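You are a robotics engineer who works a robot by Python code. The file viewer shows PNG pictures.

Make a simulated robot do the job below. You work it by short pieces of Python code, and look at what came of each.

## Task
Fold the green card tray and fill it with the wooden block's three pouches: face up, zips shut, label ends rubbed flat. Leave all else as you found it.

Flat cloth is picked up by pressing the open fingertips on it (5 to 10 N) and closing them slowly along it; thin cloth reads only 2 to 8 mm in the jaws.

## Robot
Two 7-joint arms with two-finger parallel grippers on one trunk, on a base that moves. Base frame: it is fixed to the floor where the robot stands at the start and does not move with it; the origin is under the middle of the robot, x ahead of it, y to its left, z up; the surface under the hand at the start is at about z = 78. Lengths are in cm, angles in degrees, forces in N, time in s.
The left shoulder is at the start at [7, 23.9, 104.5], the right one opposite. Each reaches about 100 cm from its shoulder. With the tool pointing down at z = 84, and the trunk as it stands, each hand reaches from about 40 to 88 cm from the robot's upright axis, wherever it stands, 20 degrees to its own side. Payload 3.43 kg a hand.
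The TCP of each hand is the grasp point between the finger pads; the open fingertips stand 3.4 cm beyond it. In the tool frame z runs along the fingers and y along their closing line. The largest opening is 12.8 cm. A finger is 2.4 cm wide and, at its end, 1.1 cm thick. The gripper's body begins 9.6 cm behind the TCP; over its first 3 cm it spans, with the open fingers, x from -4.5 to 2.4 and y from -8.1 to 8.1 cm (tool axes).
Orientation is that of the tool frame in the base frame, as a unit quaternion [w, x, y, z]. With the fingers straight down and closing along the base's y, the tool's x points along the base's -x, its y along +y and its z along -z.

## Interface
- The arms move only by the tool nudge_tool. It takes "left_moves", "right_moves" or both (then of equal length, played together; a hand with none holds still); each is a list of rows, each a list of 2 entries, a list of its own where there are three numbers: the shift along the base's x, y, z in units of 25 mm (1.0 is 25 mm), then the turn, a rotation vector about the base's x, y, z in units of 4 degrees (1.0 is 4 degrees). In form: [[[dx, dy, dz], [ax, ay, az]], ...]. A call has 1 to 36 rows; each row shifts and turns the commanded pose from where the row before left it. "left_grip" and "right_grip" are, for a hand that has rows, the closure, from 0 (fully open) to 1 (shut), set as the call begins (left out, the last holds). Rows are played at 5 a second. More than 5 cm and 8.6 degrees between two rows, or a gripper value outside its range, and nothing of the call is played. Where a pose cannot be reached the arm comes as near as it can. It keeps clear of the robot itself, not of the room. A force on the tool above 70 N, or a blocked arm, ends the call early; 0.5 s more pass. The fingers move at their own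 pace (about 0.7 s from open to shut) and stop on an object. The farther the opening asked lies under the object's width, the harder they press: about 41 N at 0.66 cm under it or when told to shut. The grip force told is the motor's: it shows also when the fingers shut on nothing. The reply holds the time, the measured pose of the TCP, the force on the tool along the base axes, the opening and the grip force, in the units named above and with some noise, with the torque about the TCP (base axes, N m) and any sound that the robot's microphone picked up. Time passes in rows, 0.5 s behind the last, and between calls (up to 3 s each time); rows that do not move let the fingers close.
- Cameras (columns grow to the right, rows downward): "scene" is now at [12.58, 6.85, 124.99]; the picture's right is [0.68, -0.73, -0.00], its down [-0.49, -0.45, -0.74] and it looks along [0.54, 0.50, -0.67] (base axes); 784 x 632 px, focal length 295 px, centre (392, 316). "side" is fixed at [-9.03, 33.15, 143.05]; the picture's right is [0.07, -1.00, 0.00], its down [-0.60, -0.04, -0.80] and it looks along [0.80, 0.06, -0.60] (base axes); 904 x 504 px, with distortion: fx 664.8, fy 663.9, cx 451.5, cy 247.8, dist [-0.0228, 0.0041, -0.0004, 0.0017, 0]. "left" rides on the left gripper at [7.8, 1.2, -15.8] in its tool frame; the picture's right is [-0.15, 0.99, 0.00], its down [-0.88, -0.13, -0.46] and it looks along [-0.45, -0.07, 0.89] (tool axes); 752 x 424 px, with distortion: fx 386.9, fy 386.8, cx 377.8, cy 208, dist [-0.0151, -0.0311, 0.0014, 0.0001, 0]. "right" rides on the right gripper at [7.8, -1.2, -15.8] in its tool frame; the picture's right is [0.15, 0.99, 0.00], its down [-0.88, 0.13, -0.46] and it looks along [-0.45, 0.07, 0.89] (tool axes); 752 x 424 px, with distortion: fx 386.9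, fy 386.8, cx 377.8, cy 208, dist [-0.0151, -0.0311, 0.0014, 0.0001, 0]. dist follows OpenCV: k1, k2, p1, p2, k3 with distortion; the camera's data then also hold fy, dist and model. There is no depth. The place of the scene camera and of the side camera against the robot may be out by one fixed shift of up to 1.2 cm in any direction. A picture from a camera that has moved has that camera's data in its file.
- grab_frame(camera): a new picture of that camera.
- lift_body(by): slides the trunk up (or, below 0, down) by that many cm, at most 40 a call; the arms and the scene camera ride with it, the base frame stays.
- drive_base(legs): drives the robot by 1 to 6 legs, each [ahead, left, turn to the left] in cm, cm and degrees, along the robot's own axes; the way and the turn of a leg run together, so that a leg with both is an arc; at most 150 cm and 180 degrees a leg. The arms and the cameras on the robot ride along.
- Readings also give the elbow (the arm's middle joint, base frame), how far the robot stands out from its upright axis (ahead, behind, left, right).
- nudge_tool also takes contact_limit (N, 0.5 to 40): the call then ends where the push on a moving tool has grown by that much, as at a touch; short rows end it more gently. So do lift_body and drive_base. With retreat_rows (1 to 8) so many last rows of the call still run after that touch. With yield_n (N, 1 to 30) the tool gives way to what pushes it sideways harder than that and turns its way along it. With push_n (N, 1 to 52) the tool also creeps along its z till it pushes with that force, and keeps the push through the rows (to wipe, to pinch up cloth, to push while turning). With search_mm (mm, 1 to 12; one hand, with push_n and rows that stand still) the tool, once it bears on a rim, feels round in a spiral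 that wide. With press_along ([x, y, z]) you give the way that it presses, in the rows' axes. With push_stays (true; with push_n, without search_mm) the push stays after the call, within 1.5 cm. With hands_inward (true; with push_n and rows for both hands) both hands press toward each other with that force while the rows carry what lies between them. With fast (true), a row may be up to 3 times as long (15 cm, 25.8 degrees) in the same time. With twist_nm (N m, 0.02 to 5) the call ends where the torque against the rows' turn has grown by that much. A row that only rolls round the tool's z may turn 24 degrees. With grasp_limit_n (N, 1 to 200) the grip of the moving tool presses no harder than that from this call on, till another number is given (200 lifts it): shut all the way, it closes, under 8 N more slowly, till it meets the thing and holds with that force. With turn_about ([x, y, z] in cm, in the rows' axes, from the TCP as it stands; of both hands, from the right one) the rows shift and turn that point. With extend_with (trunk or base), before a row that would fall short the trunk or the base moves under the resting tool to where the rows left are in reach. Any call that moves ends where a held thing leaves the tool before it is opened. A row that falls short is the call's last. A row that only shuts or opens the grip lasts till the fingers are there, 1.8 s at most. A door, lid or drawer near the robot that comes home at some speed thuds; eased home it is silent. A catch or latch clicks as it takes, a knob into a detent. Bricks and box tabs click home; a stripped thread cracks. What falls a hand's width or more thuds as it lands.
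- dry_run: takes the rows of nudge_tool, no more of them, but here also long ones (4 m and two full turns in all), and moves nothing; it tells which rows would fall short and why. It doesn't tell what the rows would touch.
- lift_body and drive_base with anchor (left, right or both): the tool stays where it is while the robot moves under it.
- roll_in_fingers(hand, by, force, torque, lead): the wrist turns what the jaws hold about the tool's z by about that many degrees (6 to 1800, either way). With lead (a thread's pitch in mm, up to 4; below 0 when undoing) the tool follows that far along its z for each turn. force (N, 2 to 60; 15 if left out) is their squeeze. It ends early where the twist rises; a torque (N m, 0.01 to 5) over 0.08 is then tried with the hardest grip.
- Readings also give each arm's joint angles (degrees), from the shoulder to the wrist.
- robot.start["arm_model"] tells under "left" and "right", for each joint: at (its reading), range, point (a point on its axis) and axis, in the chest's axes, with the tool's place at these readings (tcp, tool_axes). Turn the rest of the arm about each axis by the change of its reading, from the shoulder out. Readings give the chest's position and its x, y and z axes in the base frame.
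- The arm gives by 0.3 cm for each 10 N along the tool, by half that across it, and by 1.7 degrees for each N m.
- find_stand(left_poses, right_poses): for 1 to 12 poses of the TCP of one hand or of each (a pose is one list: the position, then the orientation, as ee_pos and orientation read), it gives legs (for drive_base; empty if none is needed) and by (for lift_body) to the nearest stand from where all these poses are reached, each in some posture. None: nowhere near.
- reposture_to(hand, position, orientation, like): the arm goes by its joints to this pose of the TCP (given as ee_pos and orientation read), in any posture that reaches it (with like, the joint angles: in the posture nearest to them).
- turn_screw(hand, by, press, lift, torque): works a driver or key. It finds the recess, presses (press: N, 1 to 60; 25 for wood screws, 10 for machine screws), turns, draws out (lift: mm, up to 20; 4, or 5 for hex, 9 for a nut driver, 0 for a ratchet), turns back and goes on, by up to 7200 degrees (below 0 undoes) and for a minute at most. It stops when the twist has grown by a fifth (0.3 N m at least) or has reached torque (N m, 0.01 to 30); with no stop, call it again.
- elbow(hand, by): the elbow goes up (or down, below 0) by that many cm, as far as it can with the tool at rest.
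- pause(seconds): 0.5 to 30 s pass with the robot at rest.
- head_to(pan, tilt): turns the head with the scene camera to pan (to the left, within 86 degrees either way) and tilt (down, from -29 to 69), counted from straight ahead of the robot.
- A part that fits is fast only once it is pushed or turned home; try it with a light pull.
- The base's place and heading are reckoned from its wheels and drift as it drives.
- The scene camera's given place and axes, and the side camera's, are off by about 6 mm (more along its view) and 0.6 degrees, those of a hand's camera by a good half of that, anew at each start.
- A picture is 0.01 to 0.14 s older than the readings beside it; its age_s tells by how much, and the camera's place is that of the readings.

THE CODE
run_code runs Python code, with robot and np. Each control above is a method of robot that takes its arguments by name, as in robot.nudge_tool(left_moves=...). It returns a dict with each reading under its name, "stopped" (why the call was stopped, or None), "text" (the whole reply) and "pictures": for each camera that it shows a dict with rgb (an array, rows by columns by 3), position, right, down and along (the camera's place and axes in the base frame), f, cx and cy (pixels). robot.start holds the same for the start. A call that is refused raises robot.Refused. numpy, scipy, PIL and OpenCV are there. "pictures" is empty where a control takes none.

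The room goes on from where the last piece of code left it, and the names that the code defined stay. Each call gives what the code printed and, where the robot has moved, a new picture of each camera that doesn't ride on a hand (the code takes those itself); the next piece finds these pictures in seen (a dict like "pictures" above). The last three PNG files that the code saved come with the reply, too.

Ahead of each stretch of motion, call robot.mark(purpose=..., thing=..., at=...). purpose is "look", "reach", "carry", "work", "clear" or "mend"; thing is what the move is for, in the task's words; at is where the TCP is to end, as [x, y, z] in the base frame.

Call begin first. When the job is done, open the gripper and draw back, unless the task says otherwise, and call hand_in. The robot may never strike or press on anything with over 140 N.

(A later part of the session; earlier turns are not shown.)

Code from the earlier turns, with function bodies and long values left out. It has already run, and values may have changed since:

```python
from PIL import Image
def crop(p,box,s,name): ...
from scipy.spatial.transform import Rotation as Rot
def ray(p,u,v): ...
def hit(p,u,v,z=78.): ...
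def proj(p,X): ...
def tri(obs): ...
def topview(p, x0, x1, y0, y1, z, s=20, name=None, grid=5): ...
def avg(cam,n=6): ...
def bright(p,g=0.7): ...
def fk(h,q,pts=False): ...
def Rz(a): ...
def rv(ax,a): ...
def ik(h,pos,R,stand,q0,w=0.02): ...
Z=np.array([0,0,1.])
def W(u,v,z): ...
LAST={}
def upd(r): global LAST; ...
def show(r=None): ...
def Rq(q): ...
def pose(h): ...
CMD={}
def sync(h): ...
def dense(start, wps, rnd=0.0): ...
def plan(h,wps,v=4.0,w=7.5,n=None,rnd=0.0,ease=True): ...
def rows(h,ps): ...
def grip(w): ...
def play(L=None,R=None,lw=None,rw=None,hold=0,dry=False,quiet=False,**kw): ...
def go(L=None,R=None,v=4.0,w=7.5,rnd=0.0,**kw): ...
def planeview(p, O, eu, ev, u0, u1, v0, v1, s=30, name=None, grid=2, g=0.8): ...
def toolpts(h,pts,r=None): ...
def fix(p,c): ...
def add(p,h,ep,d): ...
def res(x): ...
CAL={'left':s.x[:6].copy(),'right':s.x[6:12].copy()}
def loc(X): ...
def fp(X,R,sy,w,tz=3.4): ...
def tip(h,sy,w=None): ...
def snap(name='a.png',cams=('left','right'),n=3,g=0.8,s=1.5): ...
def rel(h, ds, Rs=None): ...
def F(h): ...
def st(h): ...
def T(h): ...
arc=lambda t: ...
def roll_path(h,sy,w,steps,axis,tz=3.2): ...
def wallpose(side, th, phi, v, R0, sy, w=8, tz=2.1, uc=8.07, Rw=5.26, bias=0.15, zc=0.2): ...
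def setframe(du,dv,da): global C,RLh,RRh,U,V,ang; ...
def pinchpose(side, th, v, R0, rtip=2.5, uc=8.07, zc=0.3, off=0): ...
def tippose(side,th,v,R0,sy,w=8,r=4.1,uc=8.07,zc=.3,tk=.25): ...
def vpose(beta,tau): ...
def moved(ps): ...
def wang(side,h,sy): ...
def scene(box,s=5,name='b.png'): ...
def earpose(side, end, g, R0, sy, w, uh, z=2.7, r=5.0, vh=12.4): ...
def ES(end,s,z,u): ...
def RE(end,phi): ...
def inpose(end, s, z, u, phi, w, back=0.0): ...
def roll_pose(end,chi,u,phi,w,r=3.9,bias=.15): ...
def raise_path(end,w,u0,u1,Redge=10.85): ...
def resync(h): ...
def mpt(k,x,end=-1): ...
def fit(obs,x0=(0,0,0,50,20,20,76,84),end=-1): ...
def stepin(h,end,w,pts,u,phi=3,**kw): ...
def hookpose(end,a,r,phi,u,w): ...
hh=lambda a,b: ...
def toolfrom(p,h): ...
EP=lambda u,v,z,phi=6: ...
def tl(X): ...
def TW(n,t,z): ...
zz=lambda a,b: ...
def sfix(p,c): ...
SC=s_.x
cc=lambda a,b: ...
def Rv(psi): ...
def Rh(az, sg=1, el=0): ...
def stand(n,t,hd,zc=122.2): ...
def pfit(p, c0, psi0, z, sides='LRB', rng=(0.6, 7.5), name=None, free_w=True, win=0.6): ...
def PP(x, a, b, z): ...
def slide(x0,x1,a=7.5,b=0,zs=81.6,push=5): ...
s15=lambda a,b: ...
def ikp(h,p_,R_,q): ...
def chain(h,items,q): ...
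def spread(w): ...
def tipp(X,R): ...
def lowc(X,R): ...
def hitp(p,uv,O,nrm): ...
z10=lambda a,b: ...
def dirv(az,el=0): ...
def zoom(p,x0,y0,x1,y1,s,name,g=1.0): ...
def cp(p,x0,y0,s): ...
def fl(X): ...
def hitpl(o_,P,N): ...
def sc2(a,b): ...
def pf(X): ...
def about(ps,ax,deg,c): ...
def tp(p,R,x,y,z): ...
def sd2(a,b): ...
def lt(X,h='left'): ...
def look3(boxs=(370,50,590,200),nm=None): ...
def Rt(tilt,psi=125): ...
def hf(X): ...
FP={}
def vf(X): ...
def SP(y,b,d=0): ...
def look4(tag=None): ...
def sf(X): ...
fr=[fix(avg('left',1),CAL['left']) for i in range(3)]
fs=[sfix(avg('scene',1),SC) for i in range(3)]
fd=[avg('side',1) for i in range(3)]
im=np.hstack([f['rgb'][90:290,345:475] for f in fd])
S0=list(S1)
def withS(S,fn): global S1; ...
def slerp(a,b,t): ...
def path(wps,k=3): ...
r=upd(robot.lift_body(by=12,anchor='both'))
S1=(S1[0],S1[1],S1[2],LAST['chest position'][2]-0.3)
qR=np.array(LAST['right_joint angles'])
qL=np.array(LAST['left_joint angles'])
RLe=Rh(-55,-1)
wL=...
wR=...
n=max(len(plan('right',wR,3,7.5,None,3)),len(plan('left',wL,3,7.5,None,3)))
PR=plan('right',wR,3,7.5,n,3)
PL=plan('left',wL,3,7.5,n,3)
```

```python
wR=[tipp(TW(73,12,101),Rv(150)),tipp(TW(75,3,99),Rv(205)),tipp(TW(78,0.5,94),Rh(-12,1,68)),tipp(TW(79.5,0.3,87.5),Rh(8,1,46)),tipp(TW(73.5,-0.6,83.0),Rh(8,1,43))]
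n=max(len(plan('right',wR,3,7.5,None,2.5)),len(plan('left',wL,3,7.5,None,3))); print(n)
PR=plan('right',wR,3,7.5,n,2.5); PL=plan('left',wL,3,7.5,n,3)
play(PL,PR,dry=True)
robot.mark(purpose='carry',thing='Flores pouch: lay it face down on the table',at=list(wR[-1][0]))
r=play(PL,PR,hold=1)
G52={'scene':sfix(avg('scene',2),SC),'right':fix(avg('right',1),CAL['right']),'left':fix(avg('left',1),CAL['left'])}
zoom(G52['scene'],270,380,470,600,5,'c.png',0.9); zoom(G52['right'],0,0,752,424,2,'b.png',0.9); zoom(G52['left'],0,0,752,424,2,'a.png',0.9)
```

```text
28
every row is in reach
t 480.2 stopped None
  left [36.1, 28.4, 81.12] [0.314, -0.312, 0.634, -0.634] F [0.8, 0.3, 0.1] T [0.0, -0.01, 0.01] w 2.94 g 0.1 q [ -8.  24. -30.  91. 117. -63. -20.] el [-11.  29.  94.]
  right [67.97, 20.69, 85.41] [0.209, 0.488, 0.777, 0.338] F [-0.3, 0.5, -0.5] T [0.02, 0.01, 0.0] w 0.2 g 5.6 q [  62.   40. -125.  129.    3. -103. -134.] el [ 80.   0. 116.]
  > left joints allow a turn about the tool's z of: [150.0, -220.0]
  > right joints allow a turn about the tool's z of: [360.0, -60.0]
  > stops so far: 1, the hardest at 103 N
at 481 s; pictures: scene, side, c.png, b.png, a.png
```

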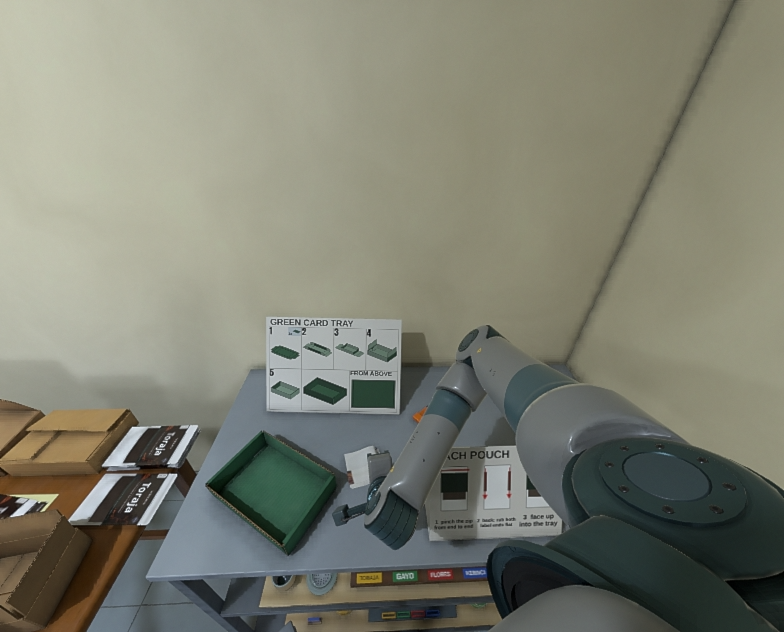

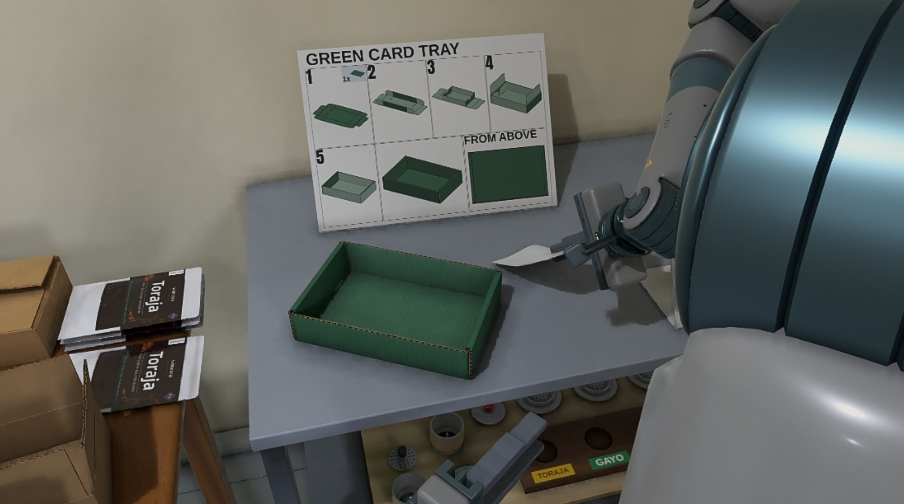

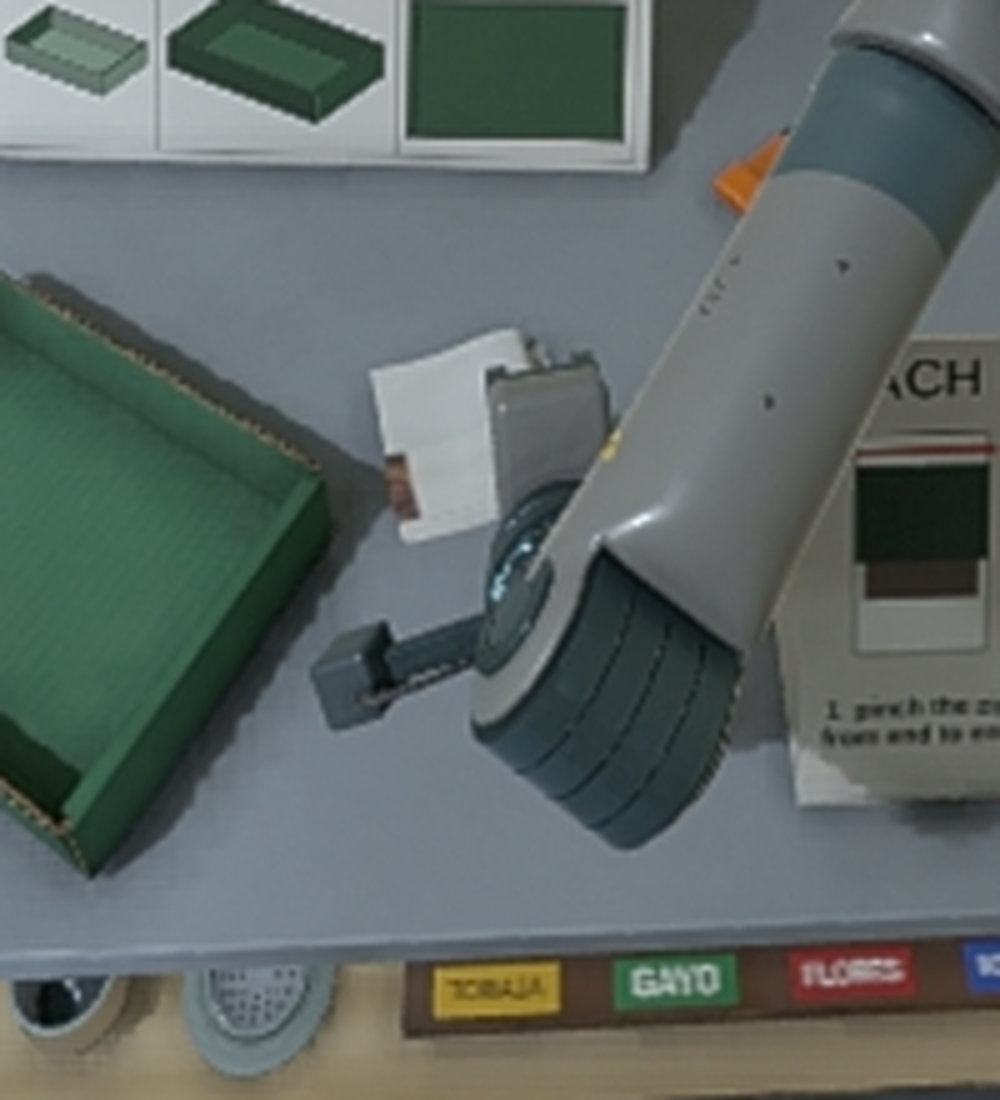

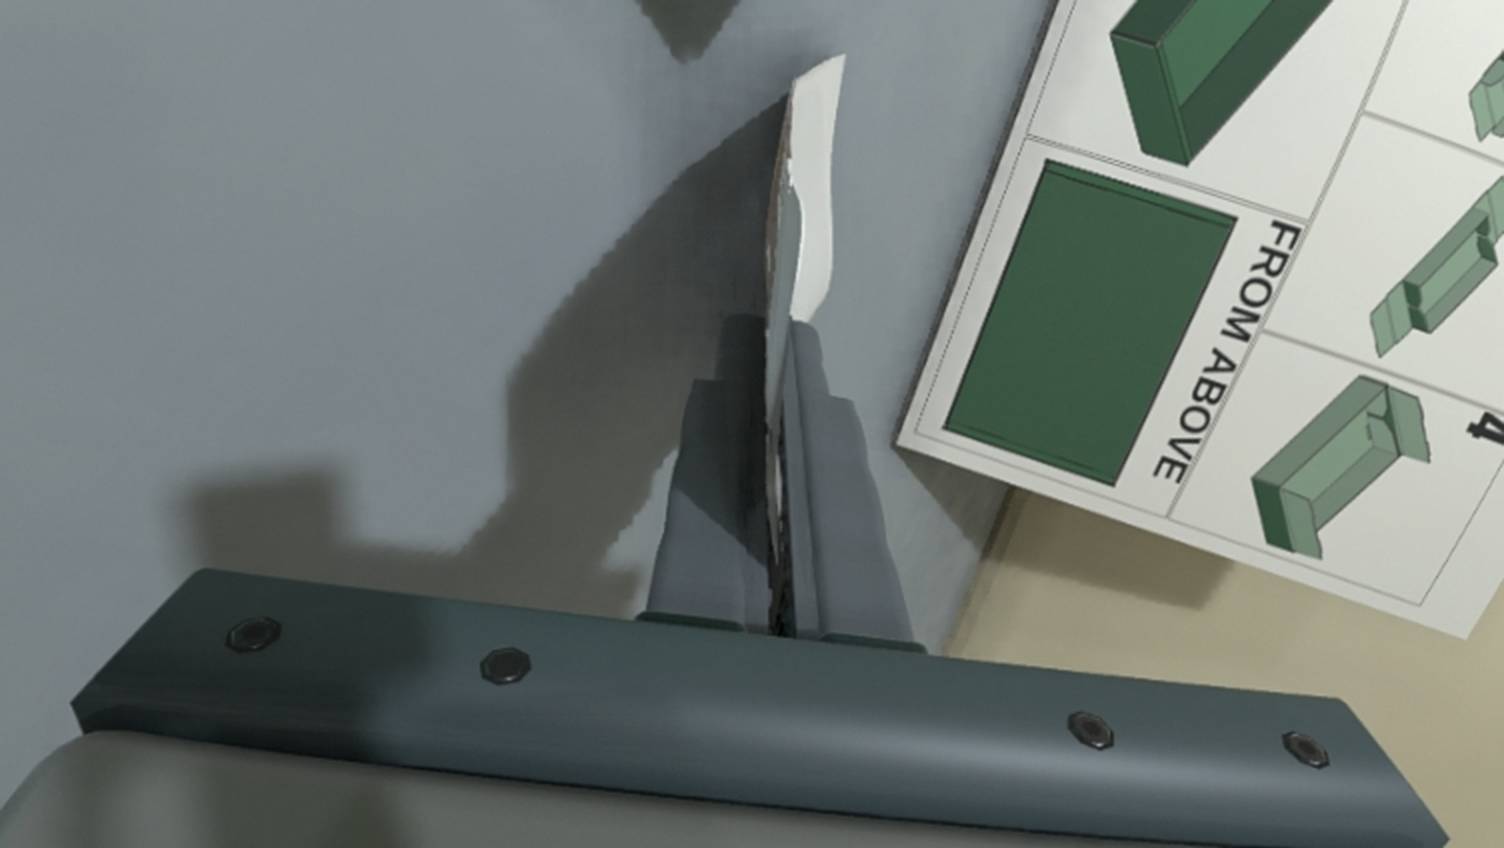

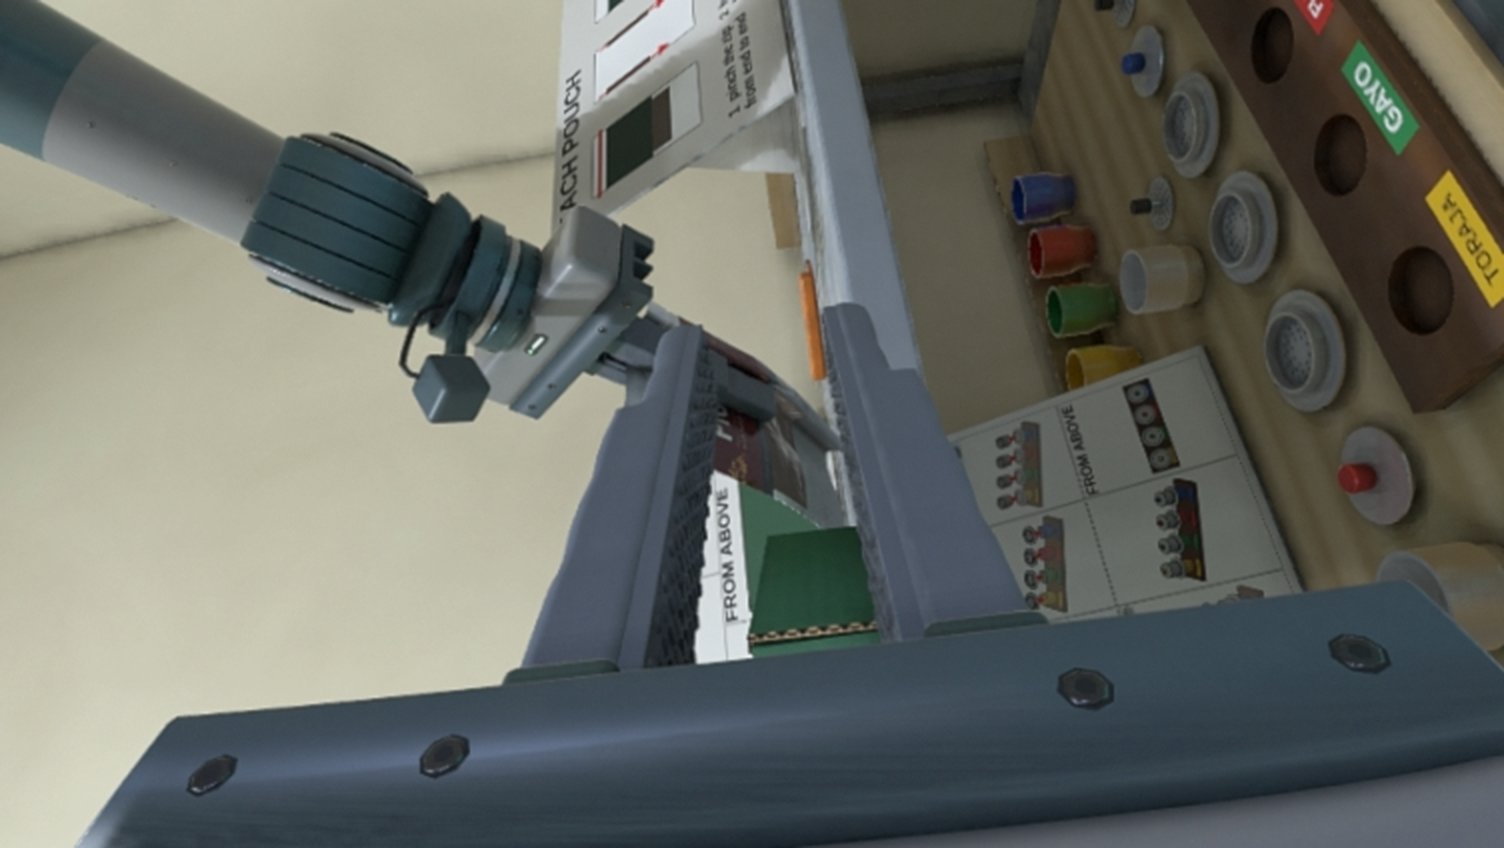

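```python
qR=np.array(LAST['right_joint angles'])
wR=[tipp(TW(66,-1.6,82.3),Rh(10,1,41)),tipp(TW(59.5,-2.5,82.3),Rh(14,1,42))]
q=chain('right',[('w',*w_) for w_ in wR],qR)
PR=[CMD['right']]*2+plan('right',wR,2.0)
t=robot.dry_run(right_moves=rows('right',PR))['text']; print(t)
if t.startswith('every'):
    robot.mark(purpose='clear',thing='Flores pouch: let go of it on the table',at=list(wR[-1][0]))
    r=play(R=PR,rw=3.0,hold=1)
    G53={'scene':sfix(avg('scene',2),SC),'right':fix(avg('right',1),CAL['right']),'side':avg('side',2)}
    zoom(G53['scene'],270,380,470,600,5,'c.png',0.9); zoom(G53['right'],0,0,752,424,2,'b.png',0.9); zoom(G53['side'],460,200,700,400,5,'a.png',0.9)
```

```text
w        [  34.   42. -101.  132.  -17. -111. -155.] e 0.02 mg 3 elbow [ 67. -31. 105.] wrist [ 46.  -5. 100.]
w        [  25.   40. -100.  136.  -27. -114. -161.] e 0.03 mg 0 elbow [ 63. -32. 102.] wrist [ 40.  -7. 100.]
every row is in reach
t 483.5 stopped None
  left [36.09, 28.43, 81.14] [0.313, -0.313, 0.635, -0.633] F [-0.1, -0.1, 0.9] T [-0.01, 0.03, 0.0] w 2.94 g 0.0 q [ -8.  24. -30.  91. 117. -63. -20.] el [-11.  29.  94.]
  right [55.26, 14.31, 84.79] [0.195, 0.445, 0.798, 0.355] F [-1.0, -0.7, 0.0] T [0.0, 0.01, 0.0] w 3.01 g 0.0 q [  28.   39. -105.  136.  -26. -116. -157.] el [ 71. -10. 103.]
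  > right joints allow a turn about the tool's z of: [360.0, -10.0]
  > stops so far: 1, the hardest at 103 N
at 485 s; pictures: scene, side, c.png, b.png, a.png
```

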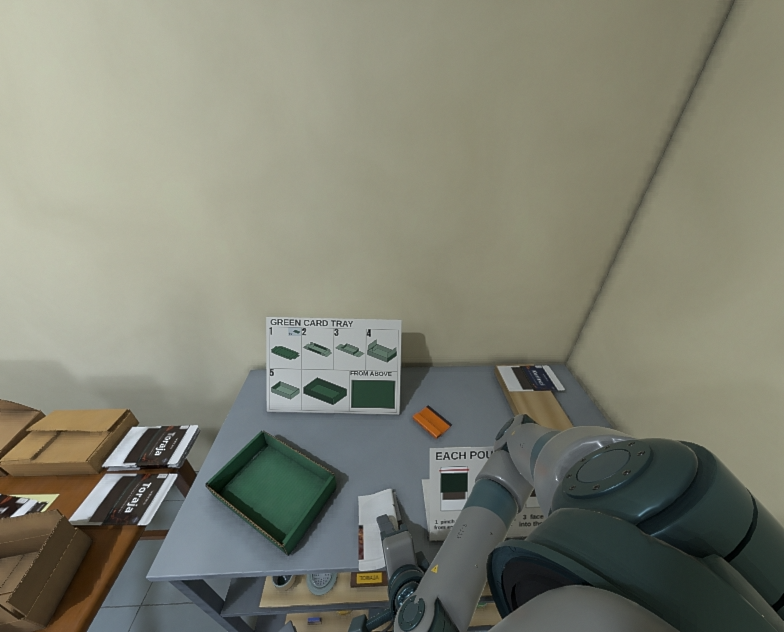

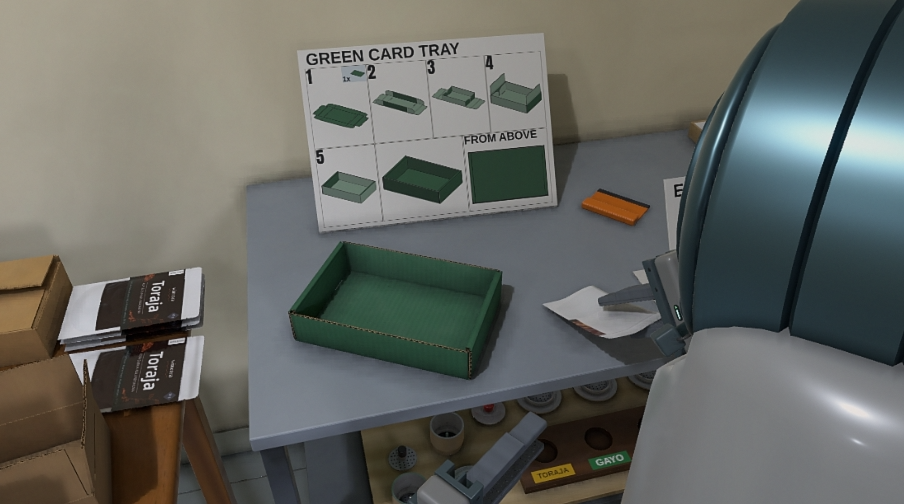

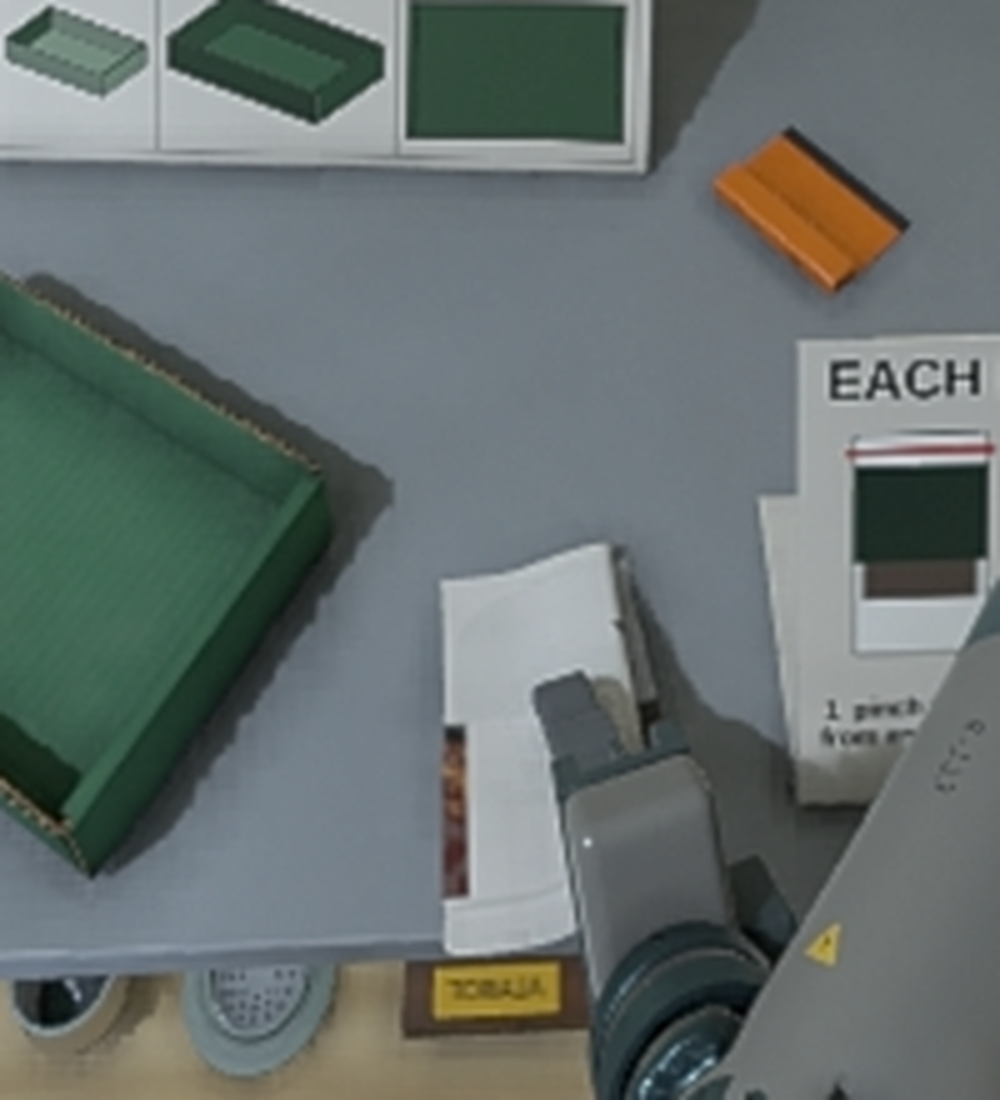

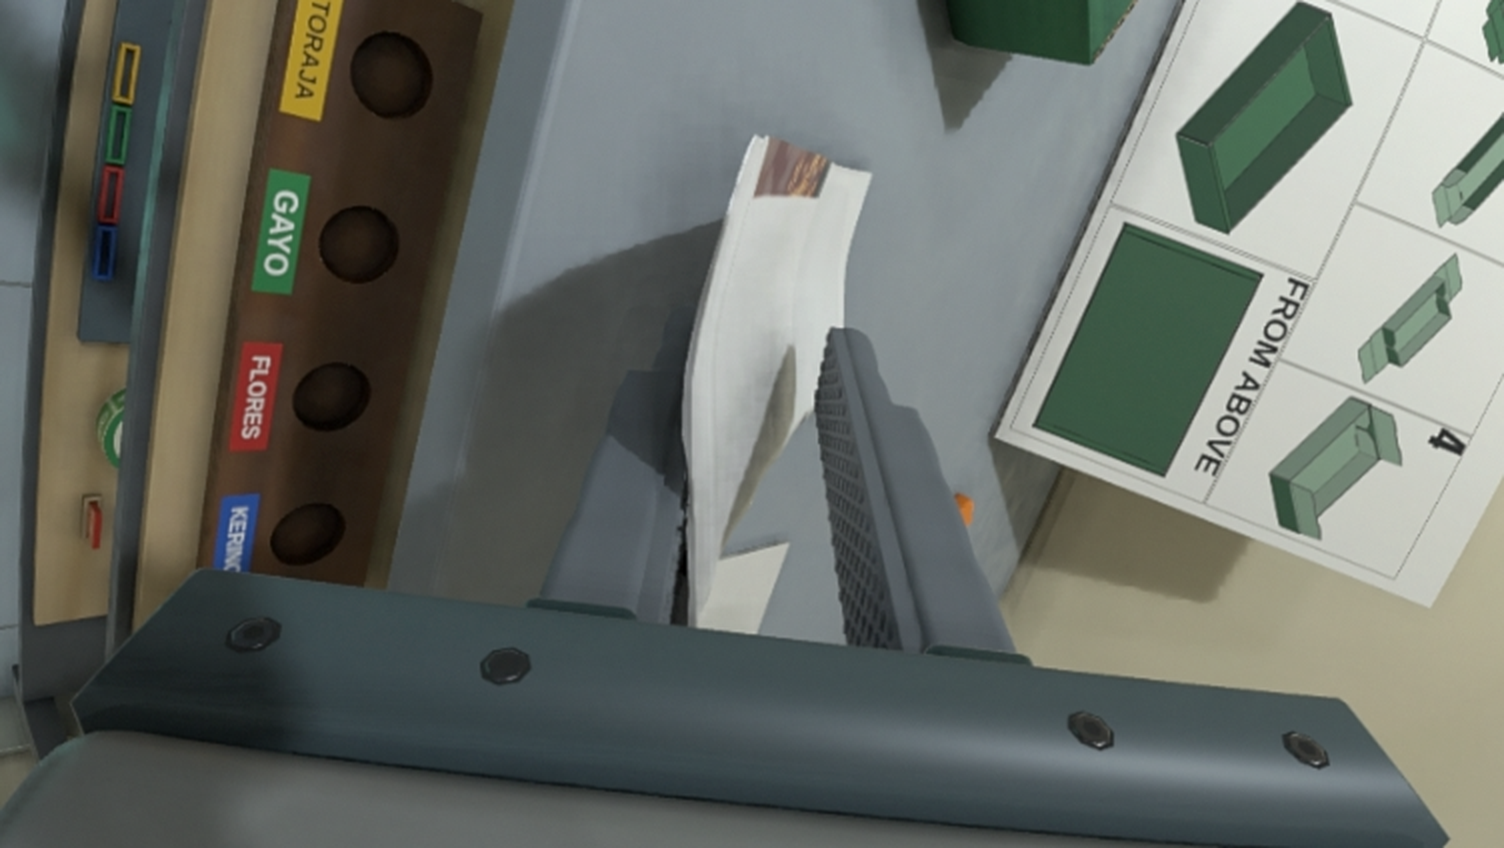

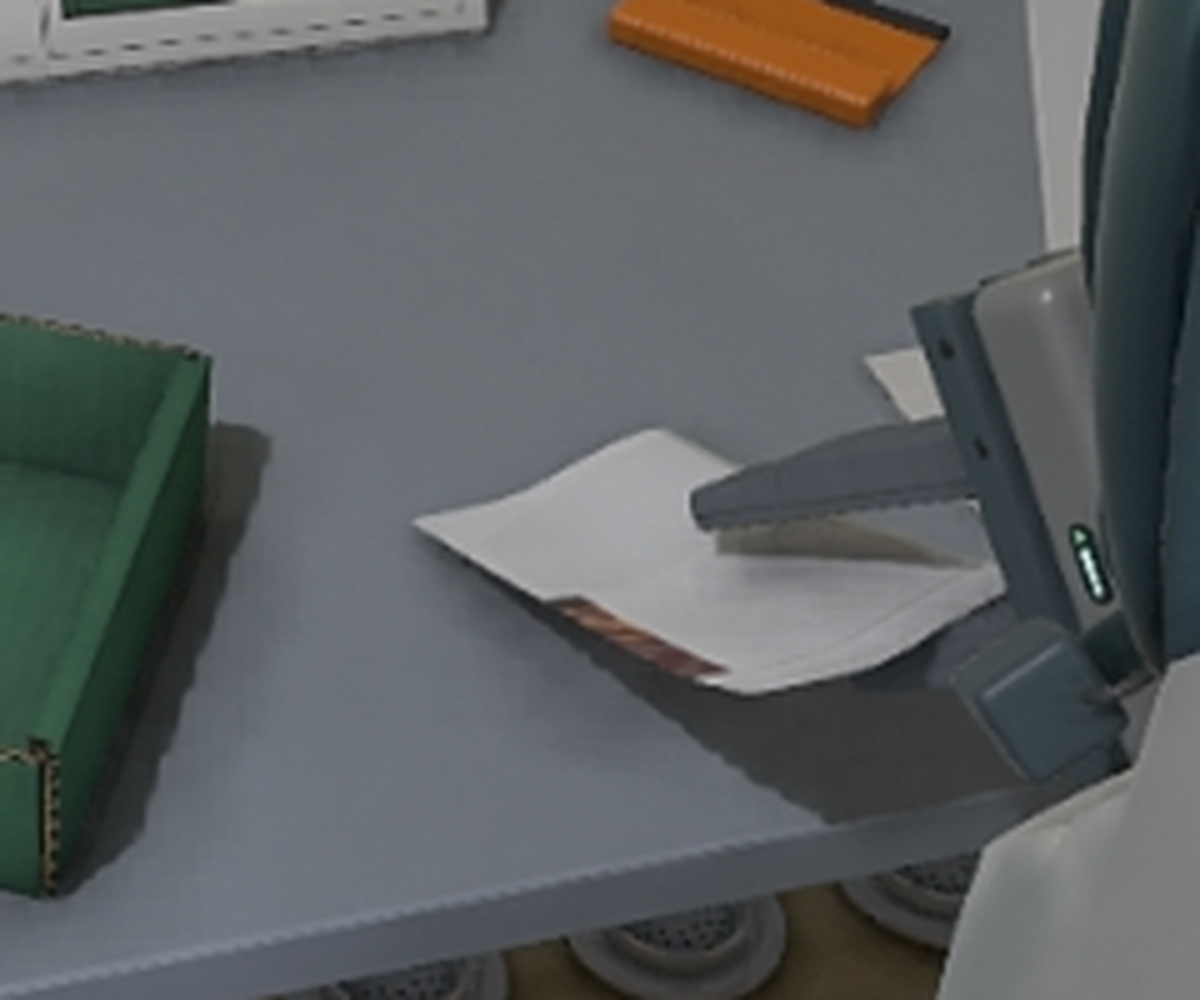

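```python
G53['left']=fix(avg('left',2),CAL['left']); zoom(G53['left'],150,0,600,330,3,'a.png',0.9)
sd=cp(G53['side'],460,200,5); sc=cp(G53['scene'],270,380,5); rt=cp(G53['right'],0,0,2)
pr,Rr=pose('right')
for nm,X,o,o2 in (('r up L',tp(pr,Rr,1.2,2.6,3.4),(692,497),(535,690)),('r up R',tp(pr,Rr,-1.2,2.6,3.4),(720,480),(582,673))):
    print(nm,(proj(G53['side'],X)[0]-np.array(sd(*o)[1:])).round(1),(proj(G53['scene'],X)[0]-np.array(sc(*o2)[1:])).round(1))
us=np.array([6,-3.5]); u=np.array([0,1.0])
for k,o in {'B top':[rt(755,133),sc2(445,955),sd2(748,697)],'B lab top':[rt(768,140),sc2(444,897),sd2(707,675)],'B lab bot':[rt(829,152),sc2(444,725),sd2(548,601)],'footB':[rt(871,172),sc2(441,581),sd2(413,522)],'foot ridge':[sc2(607,543),sd2(655,428)],'top mid':[sc2(577,932),sd2(905,645)]}.items():
    X,e=tri(o); FP[k]=X; print(k,tl(X).round(1),e)
print(tl(tip('right',-1)),tl(tip('right',1)))
```

```text
r up L [5.9 0.2] [-2.1 -3.5]
r up R [14.6 -1.9] [-1.  -3.5]
B top [50.5  2.1 87.9] [0.08, 0.57, 0.63]
B lab top [52.5  2.2 86.7] [0.19, 0.41, 0.58]
B lab bot [59.9  2.8 82.4] [0.25, 0.41, 0.56]
footB [67.7  3.4 78.7] [0.18, 0.33, 0.49]
foot ridge [68.7 -4.7 79.9] [0.61, 0.61]
top mid [51.1 -2.5 87.8] [0.86, 0.86]
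[58.45 -2.89 81.39] [60.41 -2.41 83.62]
at 486 s; pictures: a.png
```

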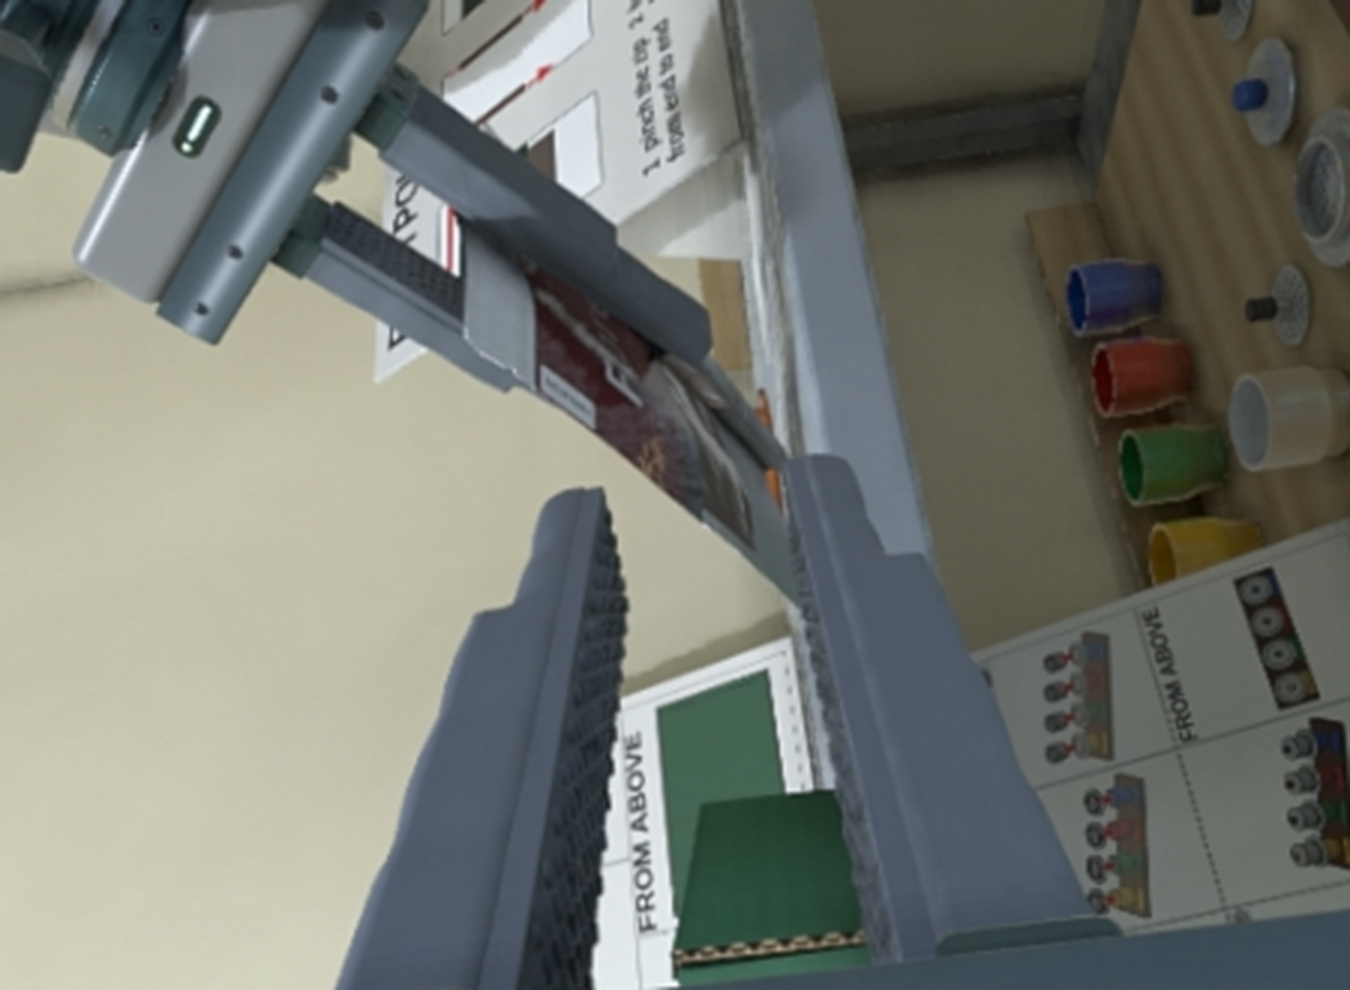

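```python
import inspect
show(LAST) if False else None
G54=look4()
```

```text
at 486 s; pictures: b.png, c.png, a.png
```

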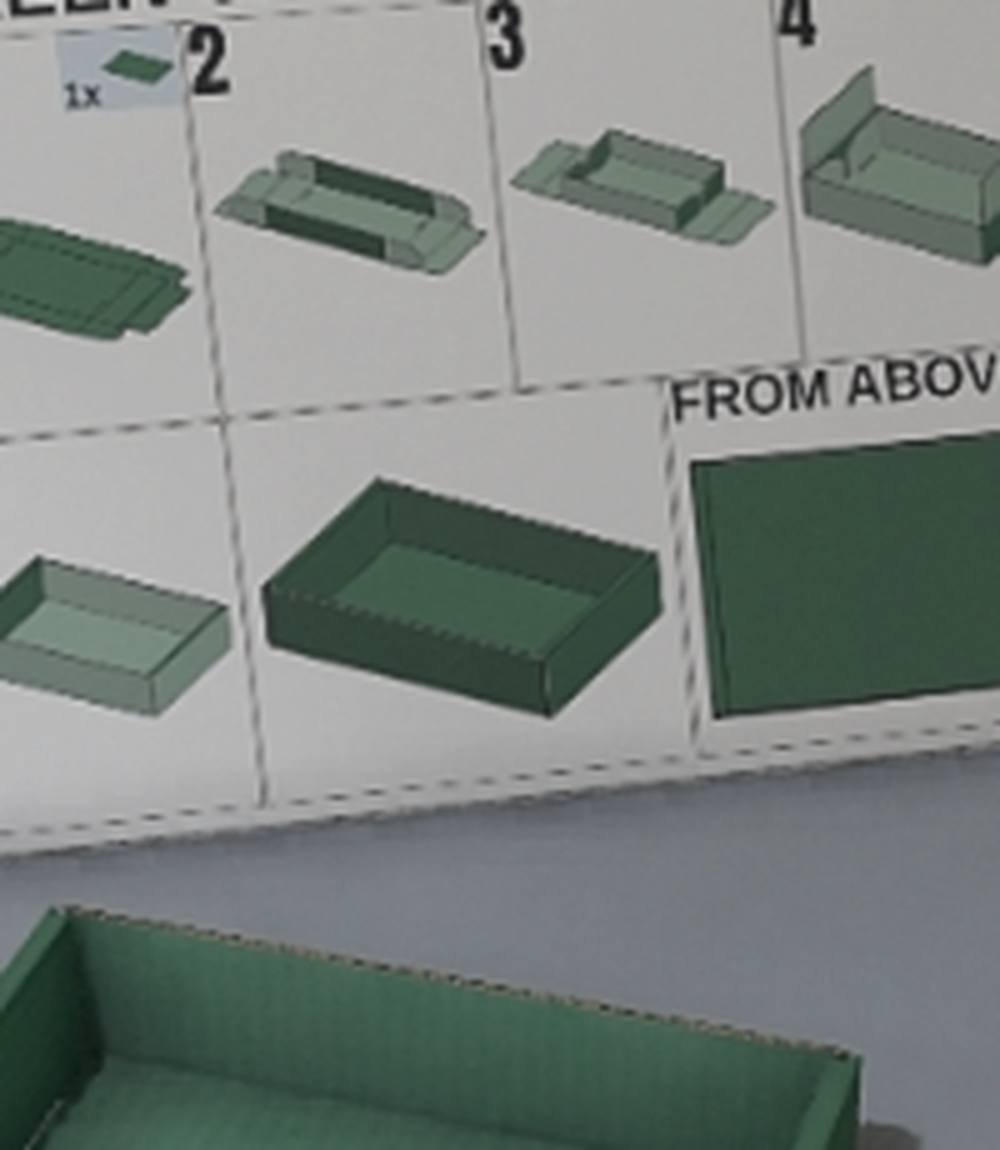

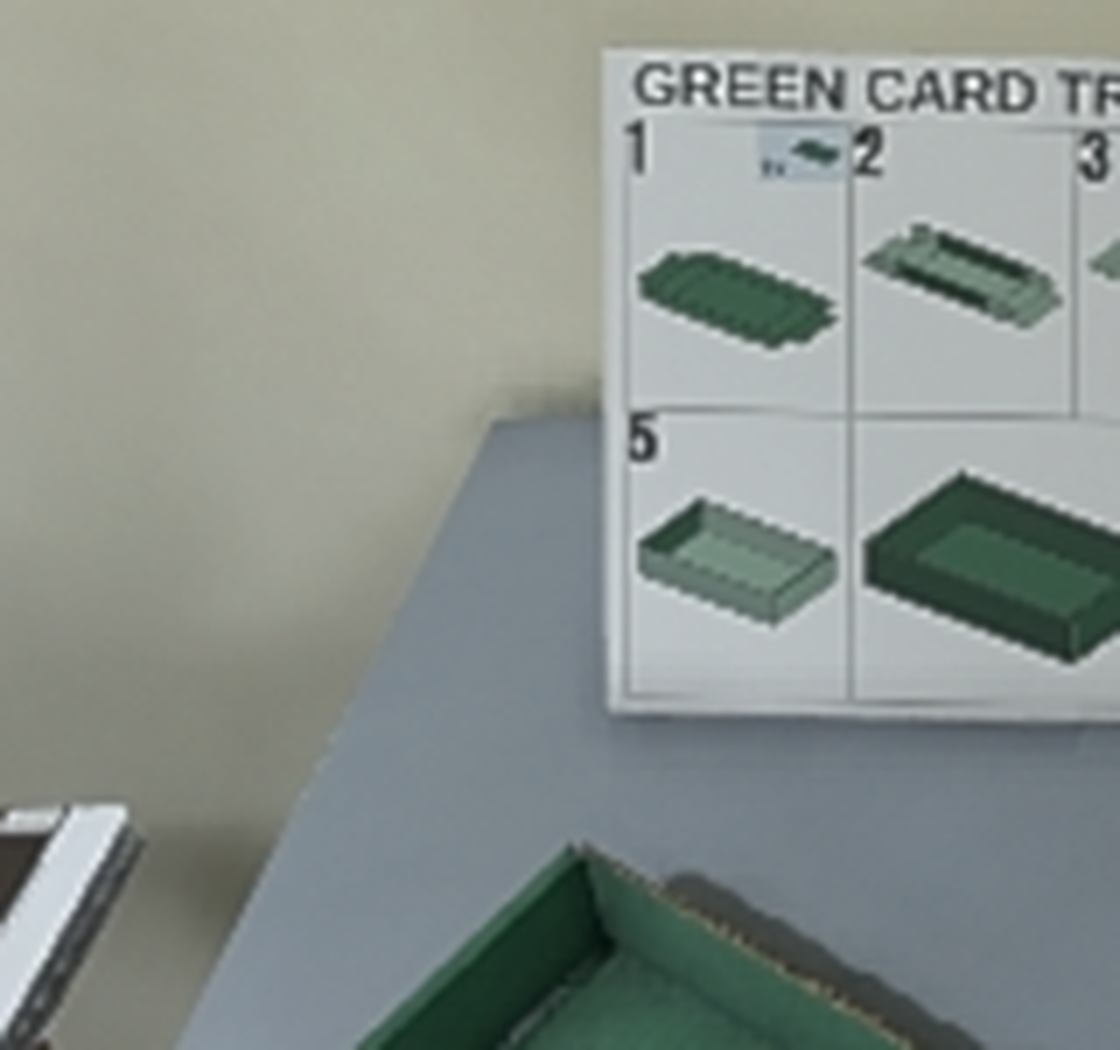

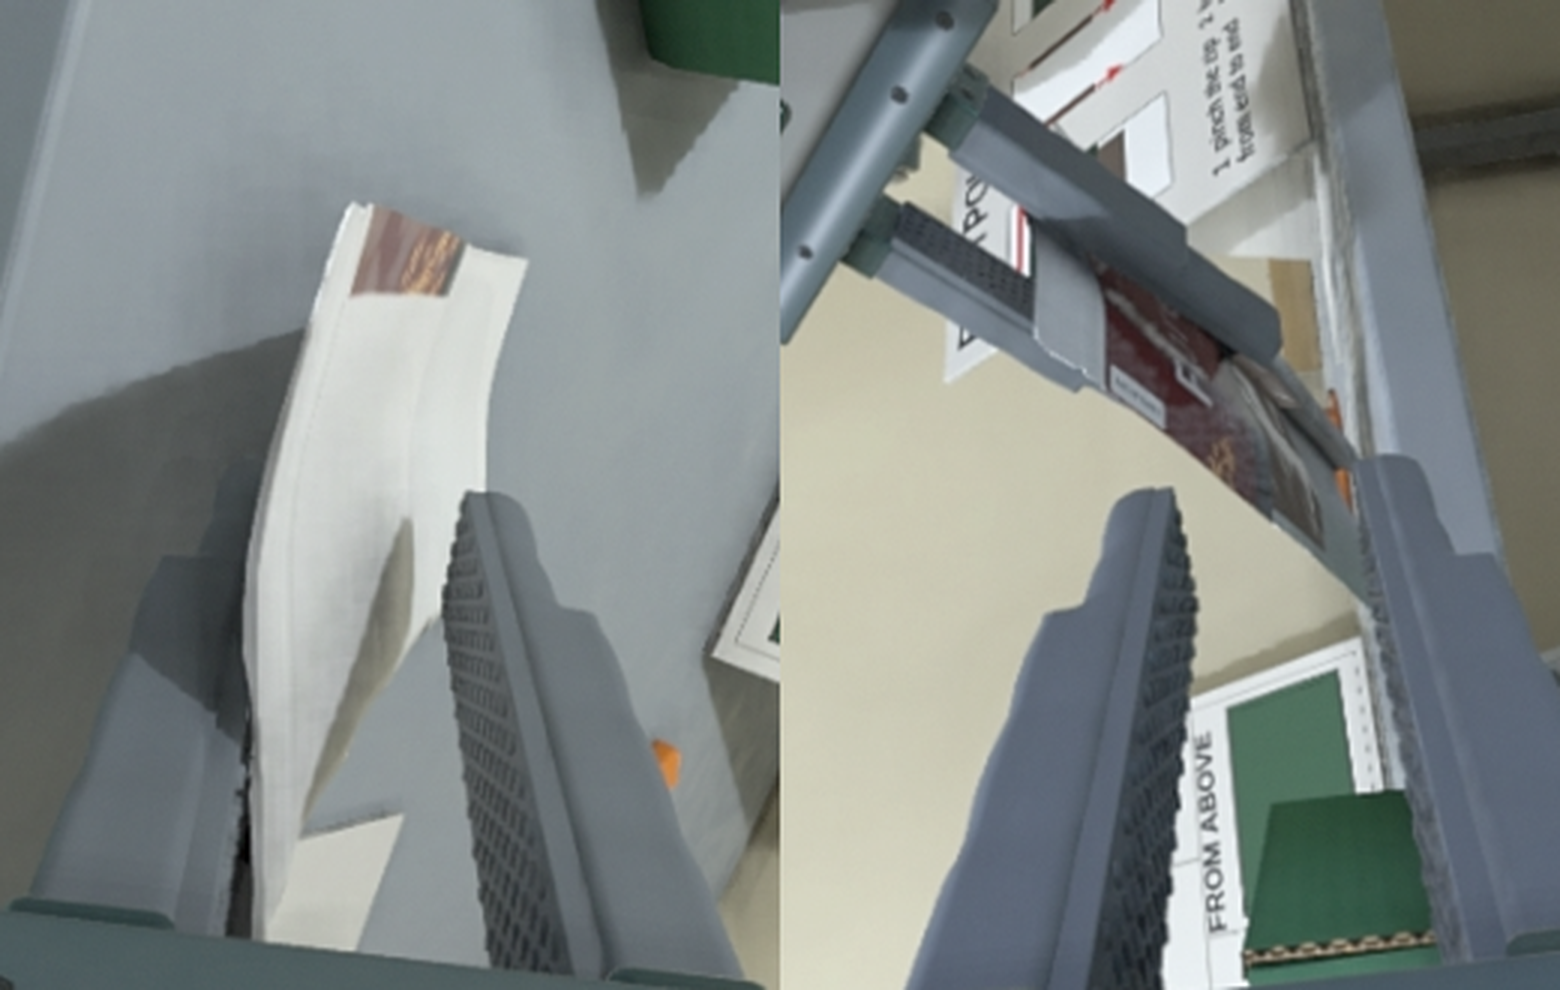

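```python
G=G54
def full(G,names=('side','scene')):
    for nm,fn in zip(names,('a.png','b.png','c.png')):
        p=G[nm]; zoom(p,0,0,p['rgb'].shape[1],p['rgb'].shape[0],1.8,fn,0.85)
full(G,('side','scene','left'))
for h in ('left','right'):
    p,R=pose(h); print(h, tl(p+R[:,2]*3.4), LAST[h+'_gripper_width'])
print([k for k in LAST.keys()])
print(LAST['text'])
```

```text
left [44.99 13.24 81.13] 2.94
right [59.43 -2.65 82.51] 3.01
['stopped', 'text', 'clock', 'left_ee_pos', 'left_orientation', 'left_contact_force', 'left_torque', 'left_gripper_width', 'left_grip_force', 'left_joint angles', 'left_elbow', 'right_ee_pos', 'right_orientation', 'right_contact_force', 'right_torque', 'right_gripper_width', 'right_grip_force', 'right_joint angles', 'right_elbow', "right joints allow a turn about the tool's z of", 'trunk travel left (down, up)', 'robot x, y, heading', 'stands out', 'chest position', 'chest axes', 'head pan, tilt', 'stops so far', 'pictures']
clock: 483.5
left_ee_pos: [36.09, 28.43, 81.14]
left_orientation: [0.313, -0.313, 0.635, -0.633]
left_contact_force: [-0.1, -0.1, 0.9]
left_torque: [-0.01, 0.03, 0.0]
left_gripper_width: 2.94
left_grip_force: 0.0
left_joint angles: [-8.0, 24.0, -29.6, 90.9, 116.7, -62.9, -20.3]
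left_elbow: [-10.7, 29.04, 94.39]
right_ee_pos: [55.26, 14.31, 84.79]
right_orientation: [0.195, 0.445, 0.798, 0.355]
right_contact_force: [-1.0, -0.7, 0.0]
right_torque: [0.0, 0.01, 0.0]
right_gripper_width: 3.01
right_grip_force: 0.0
right_joint angles: [27.7, 39.1, -105.2, 136.0, -25.7, -115.5, -157.2]
right_elbow: [70.77, -9.77, 102.87]
right joints allow a turn about the tool's z of: [360.0, -10.0]
trunk travel left (down, up): [-82.3, 11.7]
robot x, y, heading: [18.26, 1.59, 52.7]
stands out: [37.6, 29.9, 48.3, 56.2]
chest position: [18.57, 1.64, 134.17]
chest axes: [[0.607, 0.7947, -0.0016], [-0.7947, 0.607, 0.0002], [0.0011, 0.0011, 1.0]]
head pan, tilt: [-38.0, 33.0]
stops so far: 1, the hardest at 103 N
at 486 s; pictures: a.png, b.png, c.png
```

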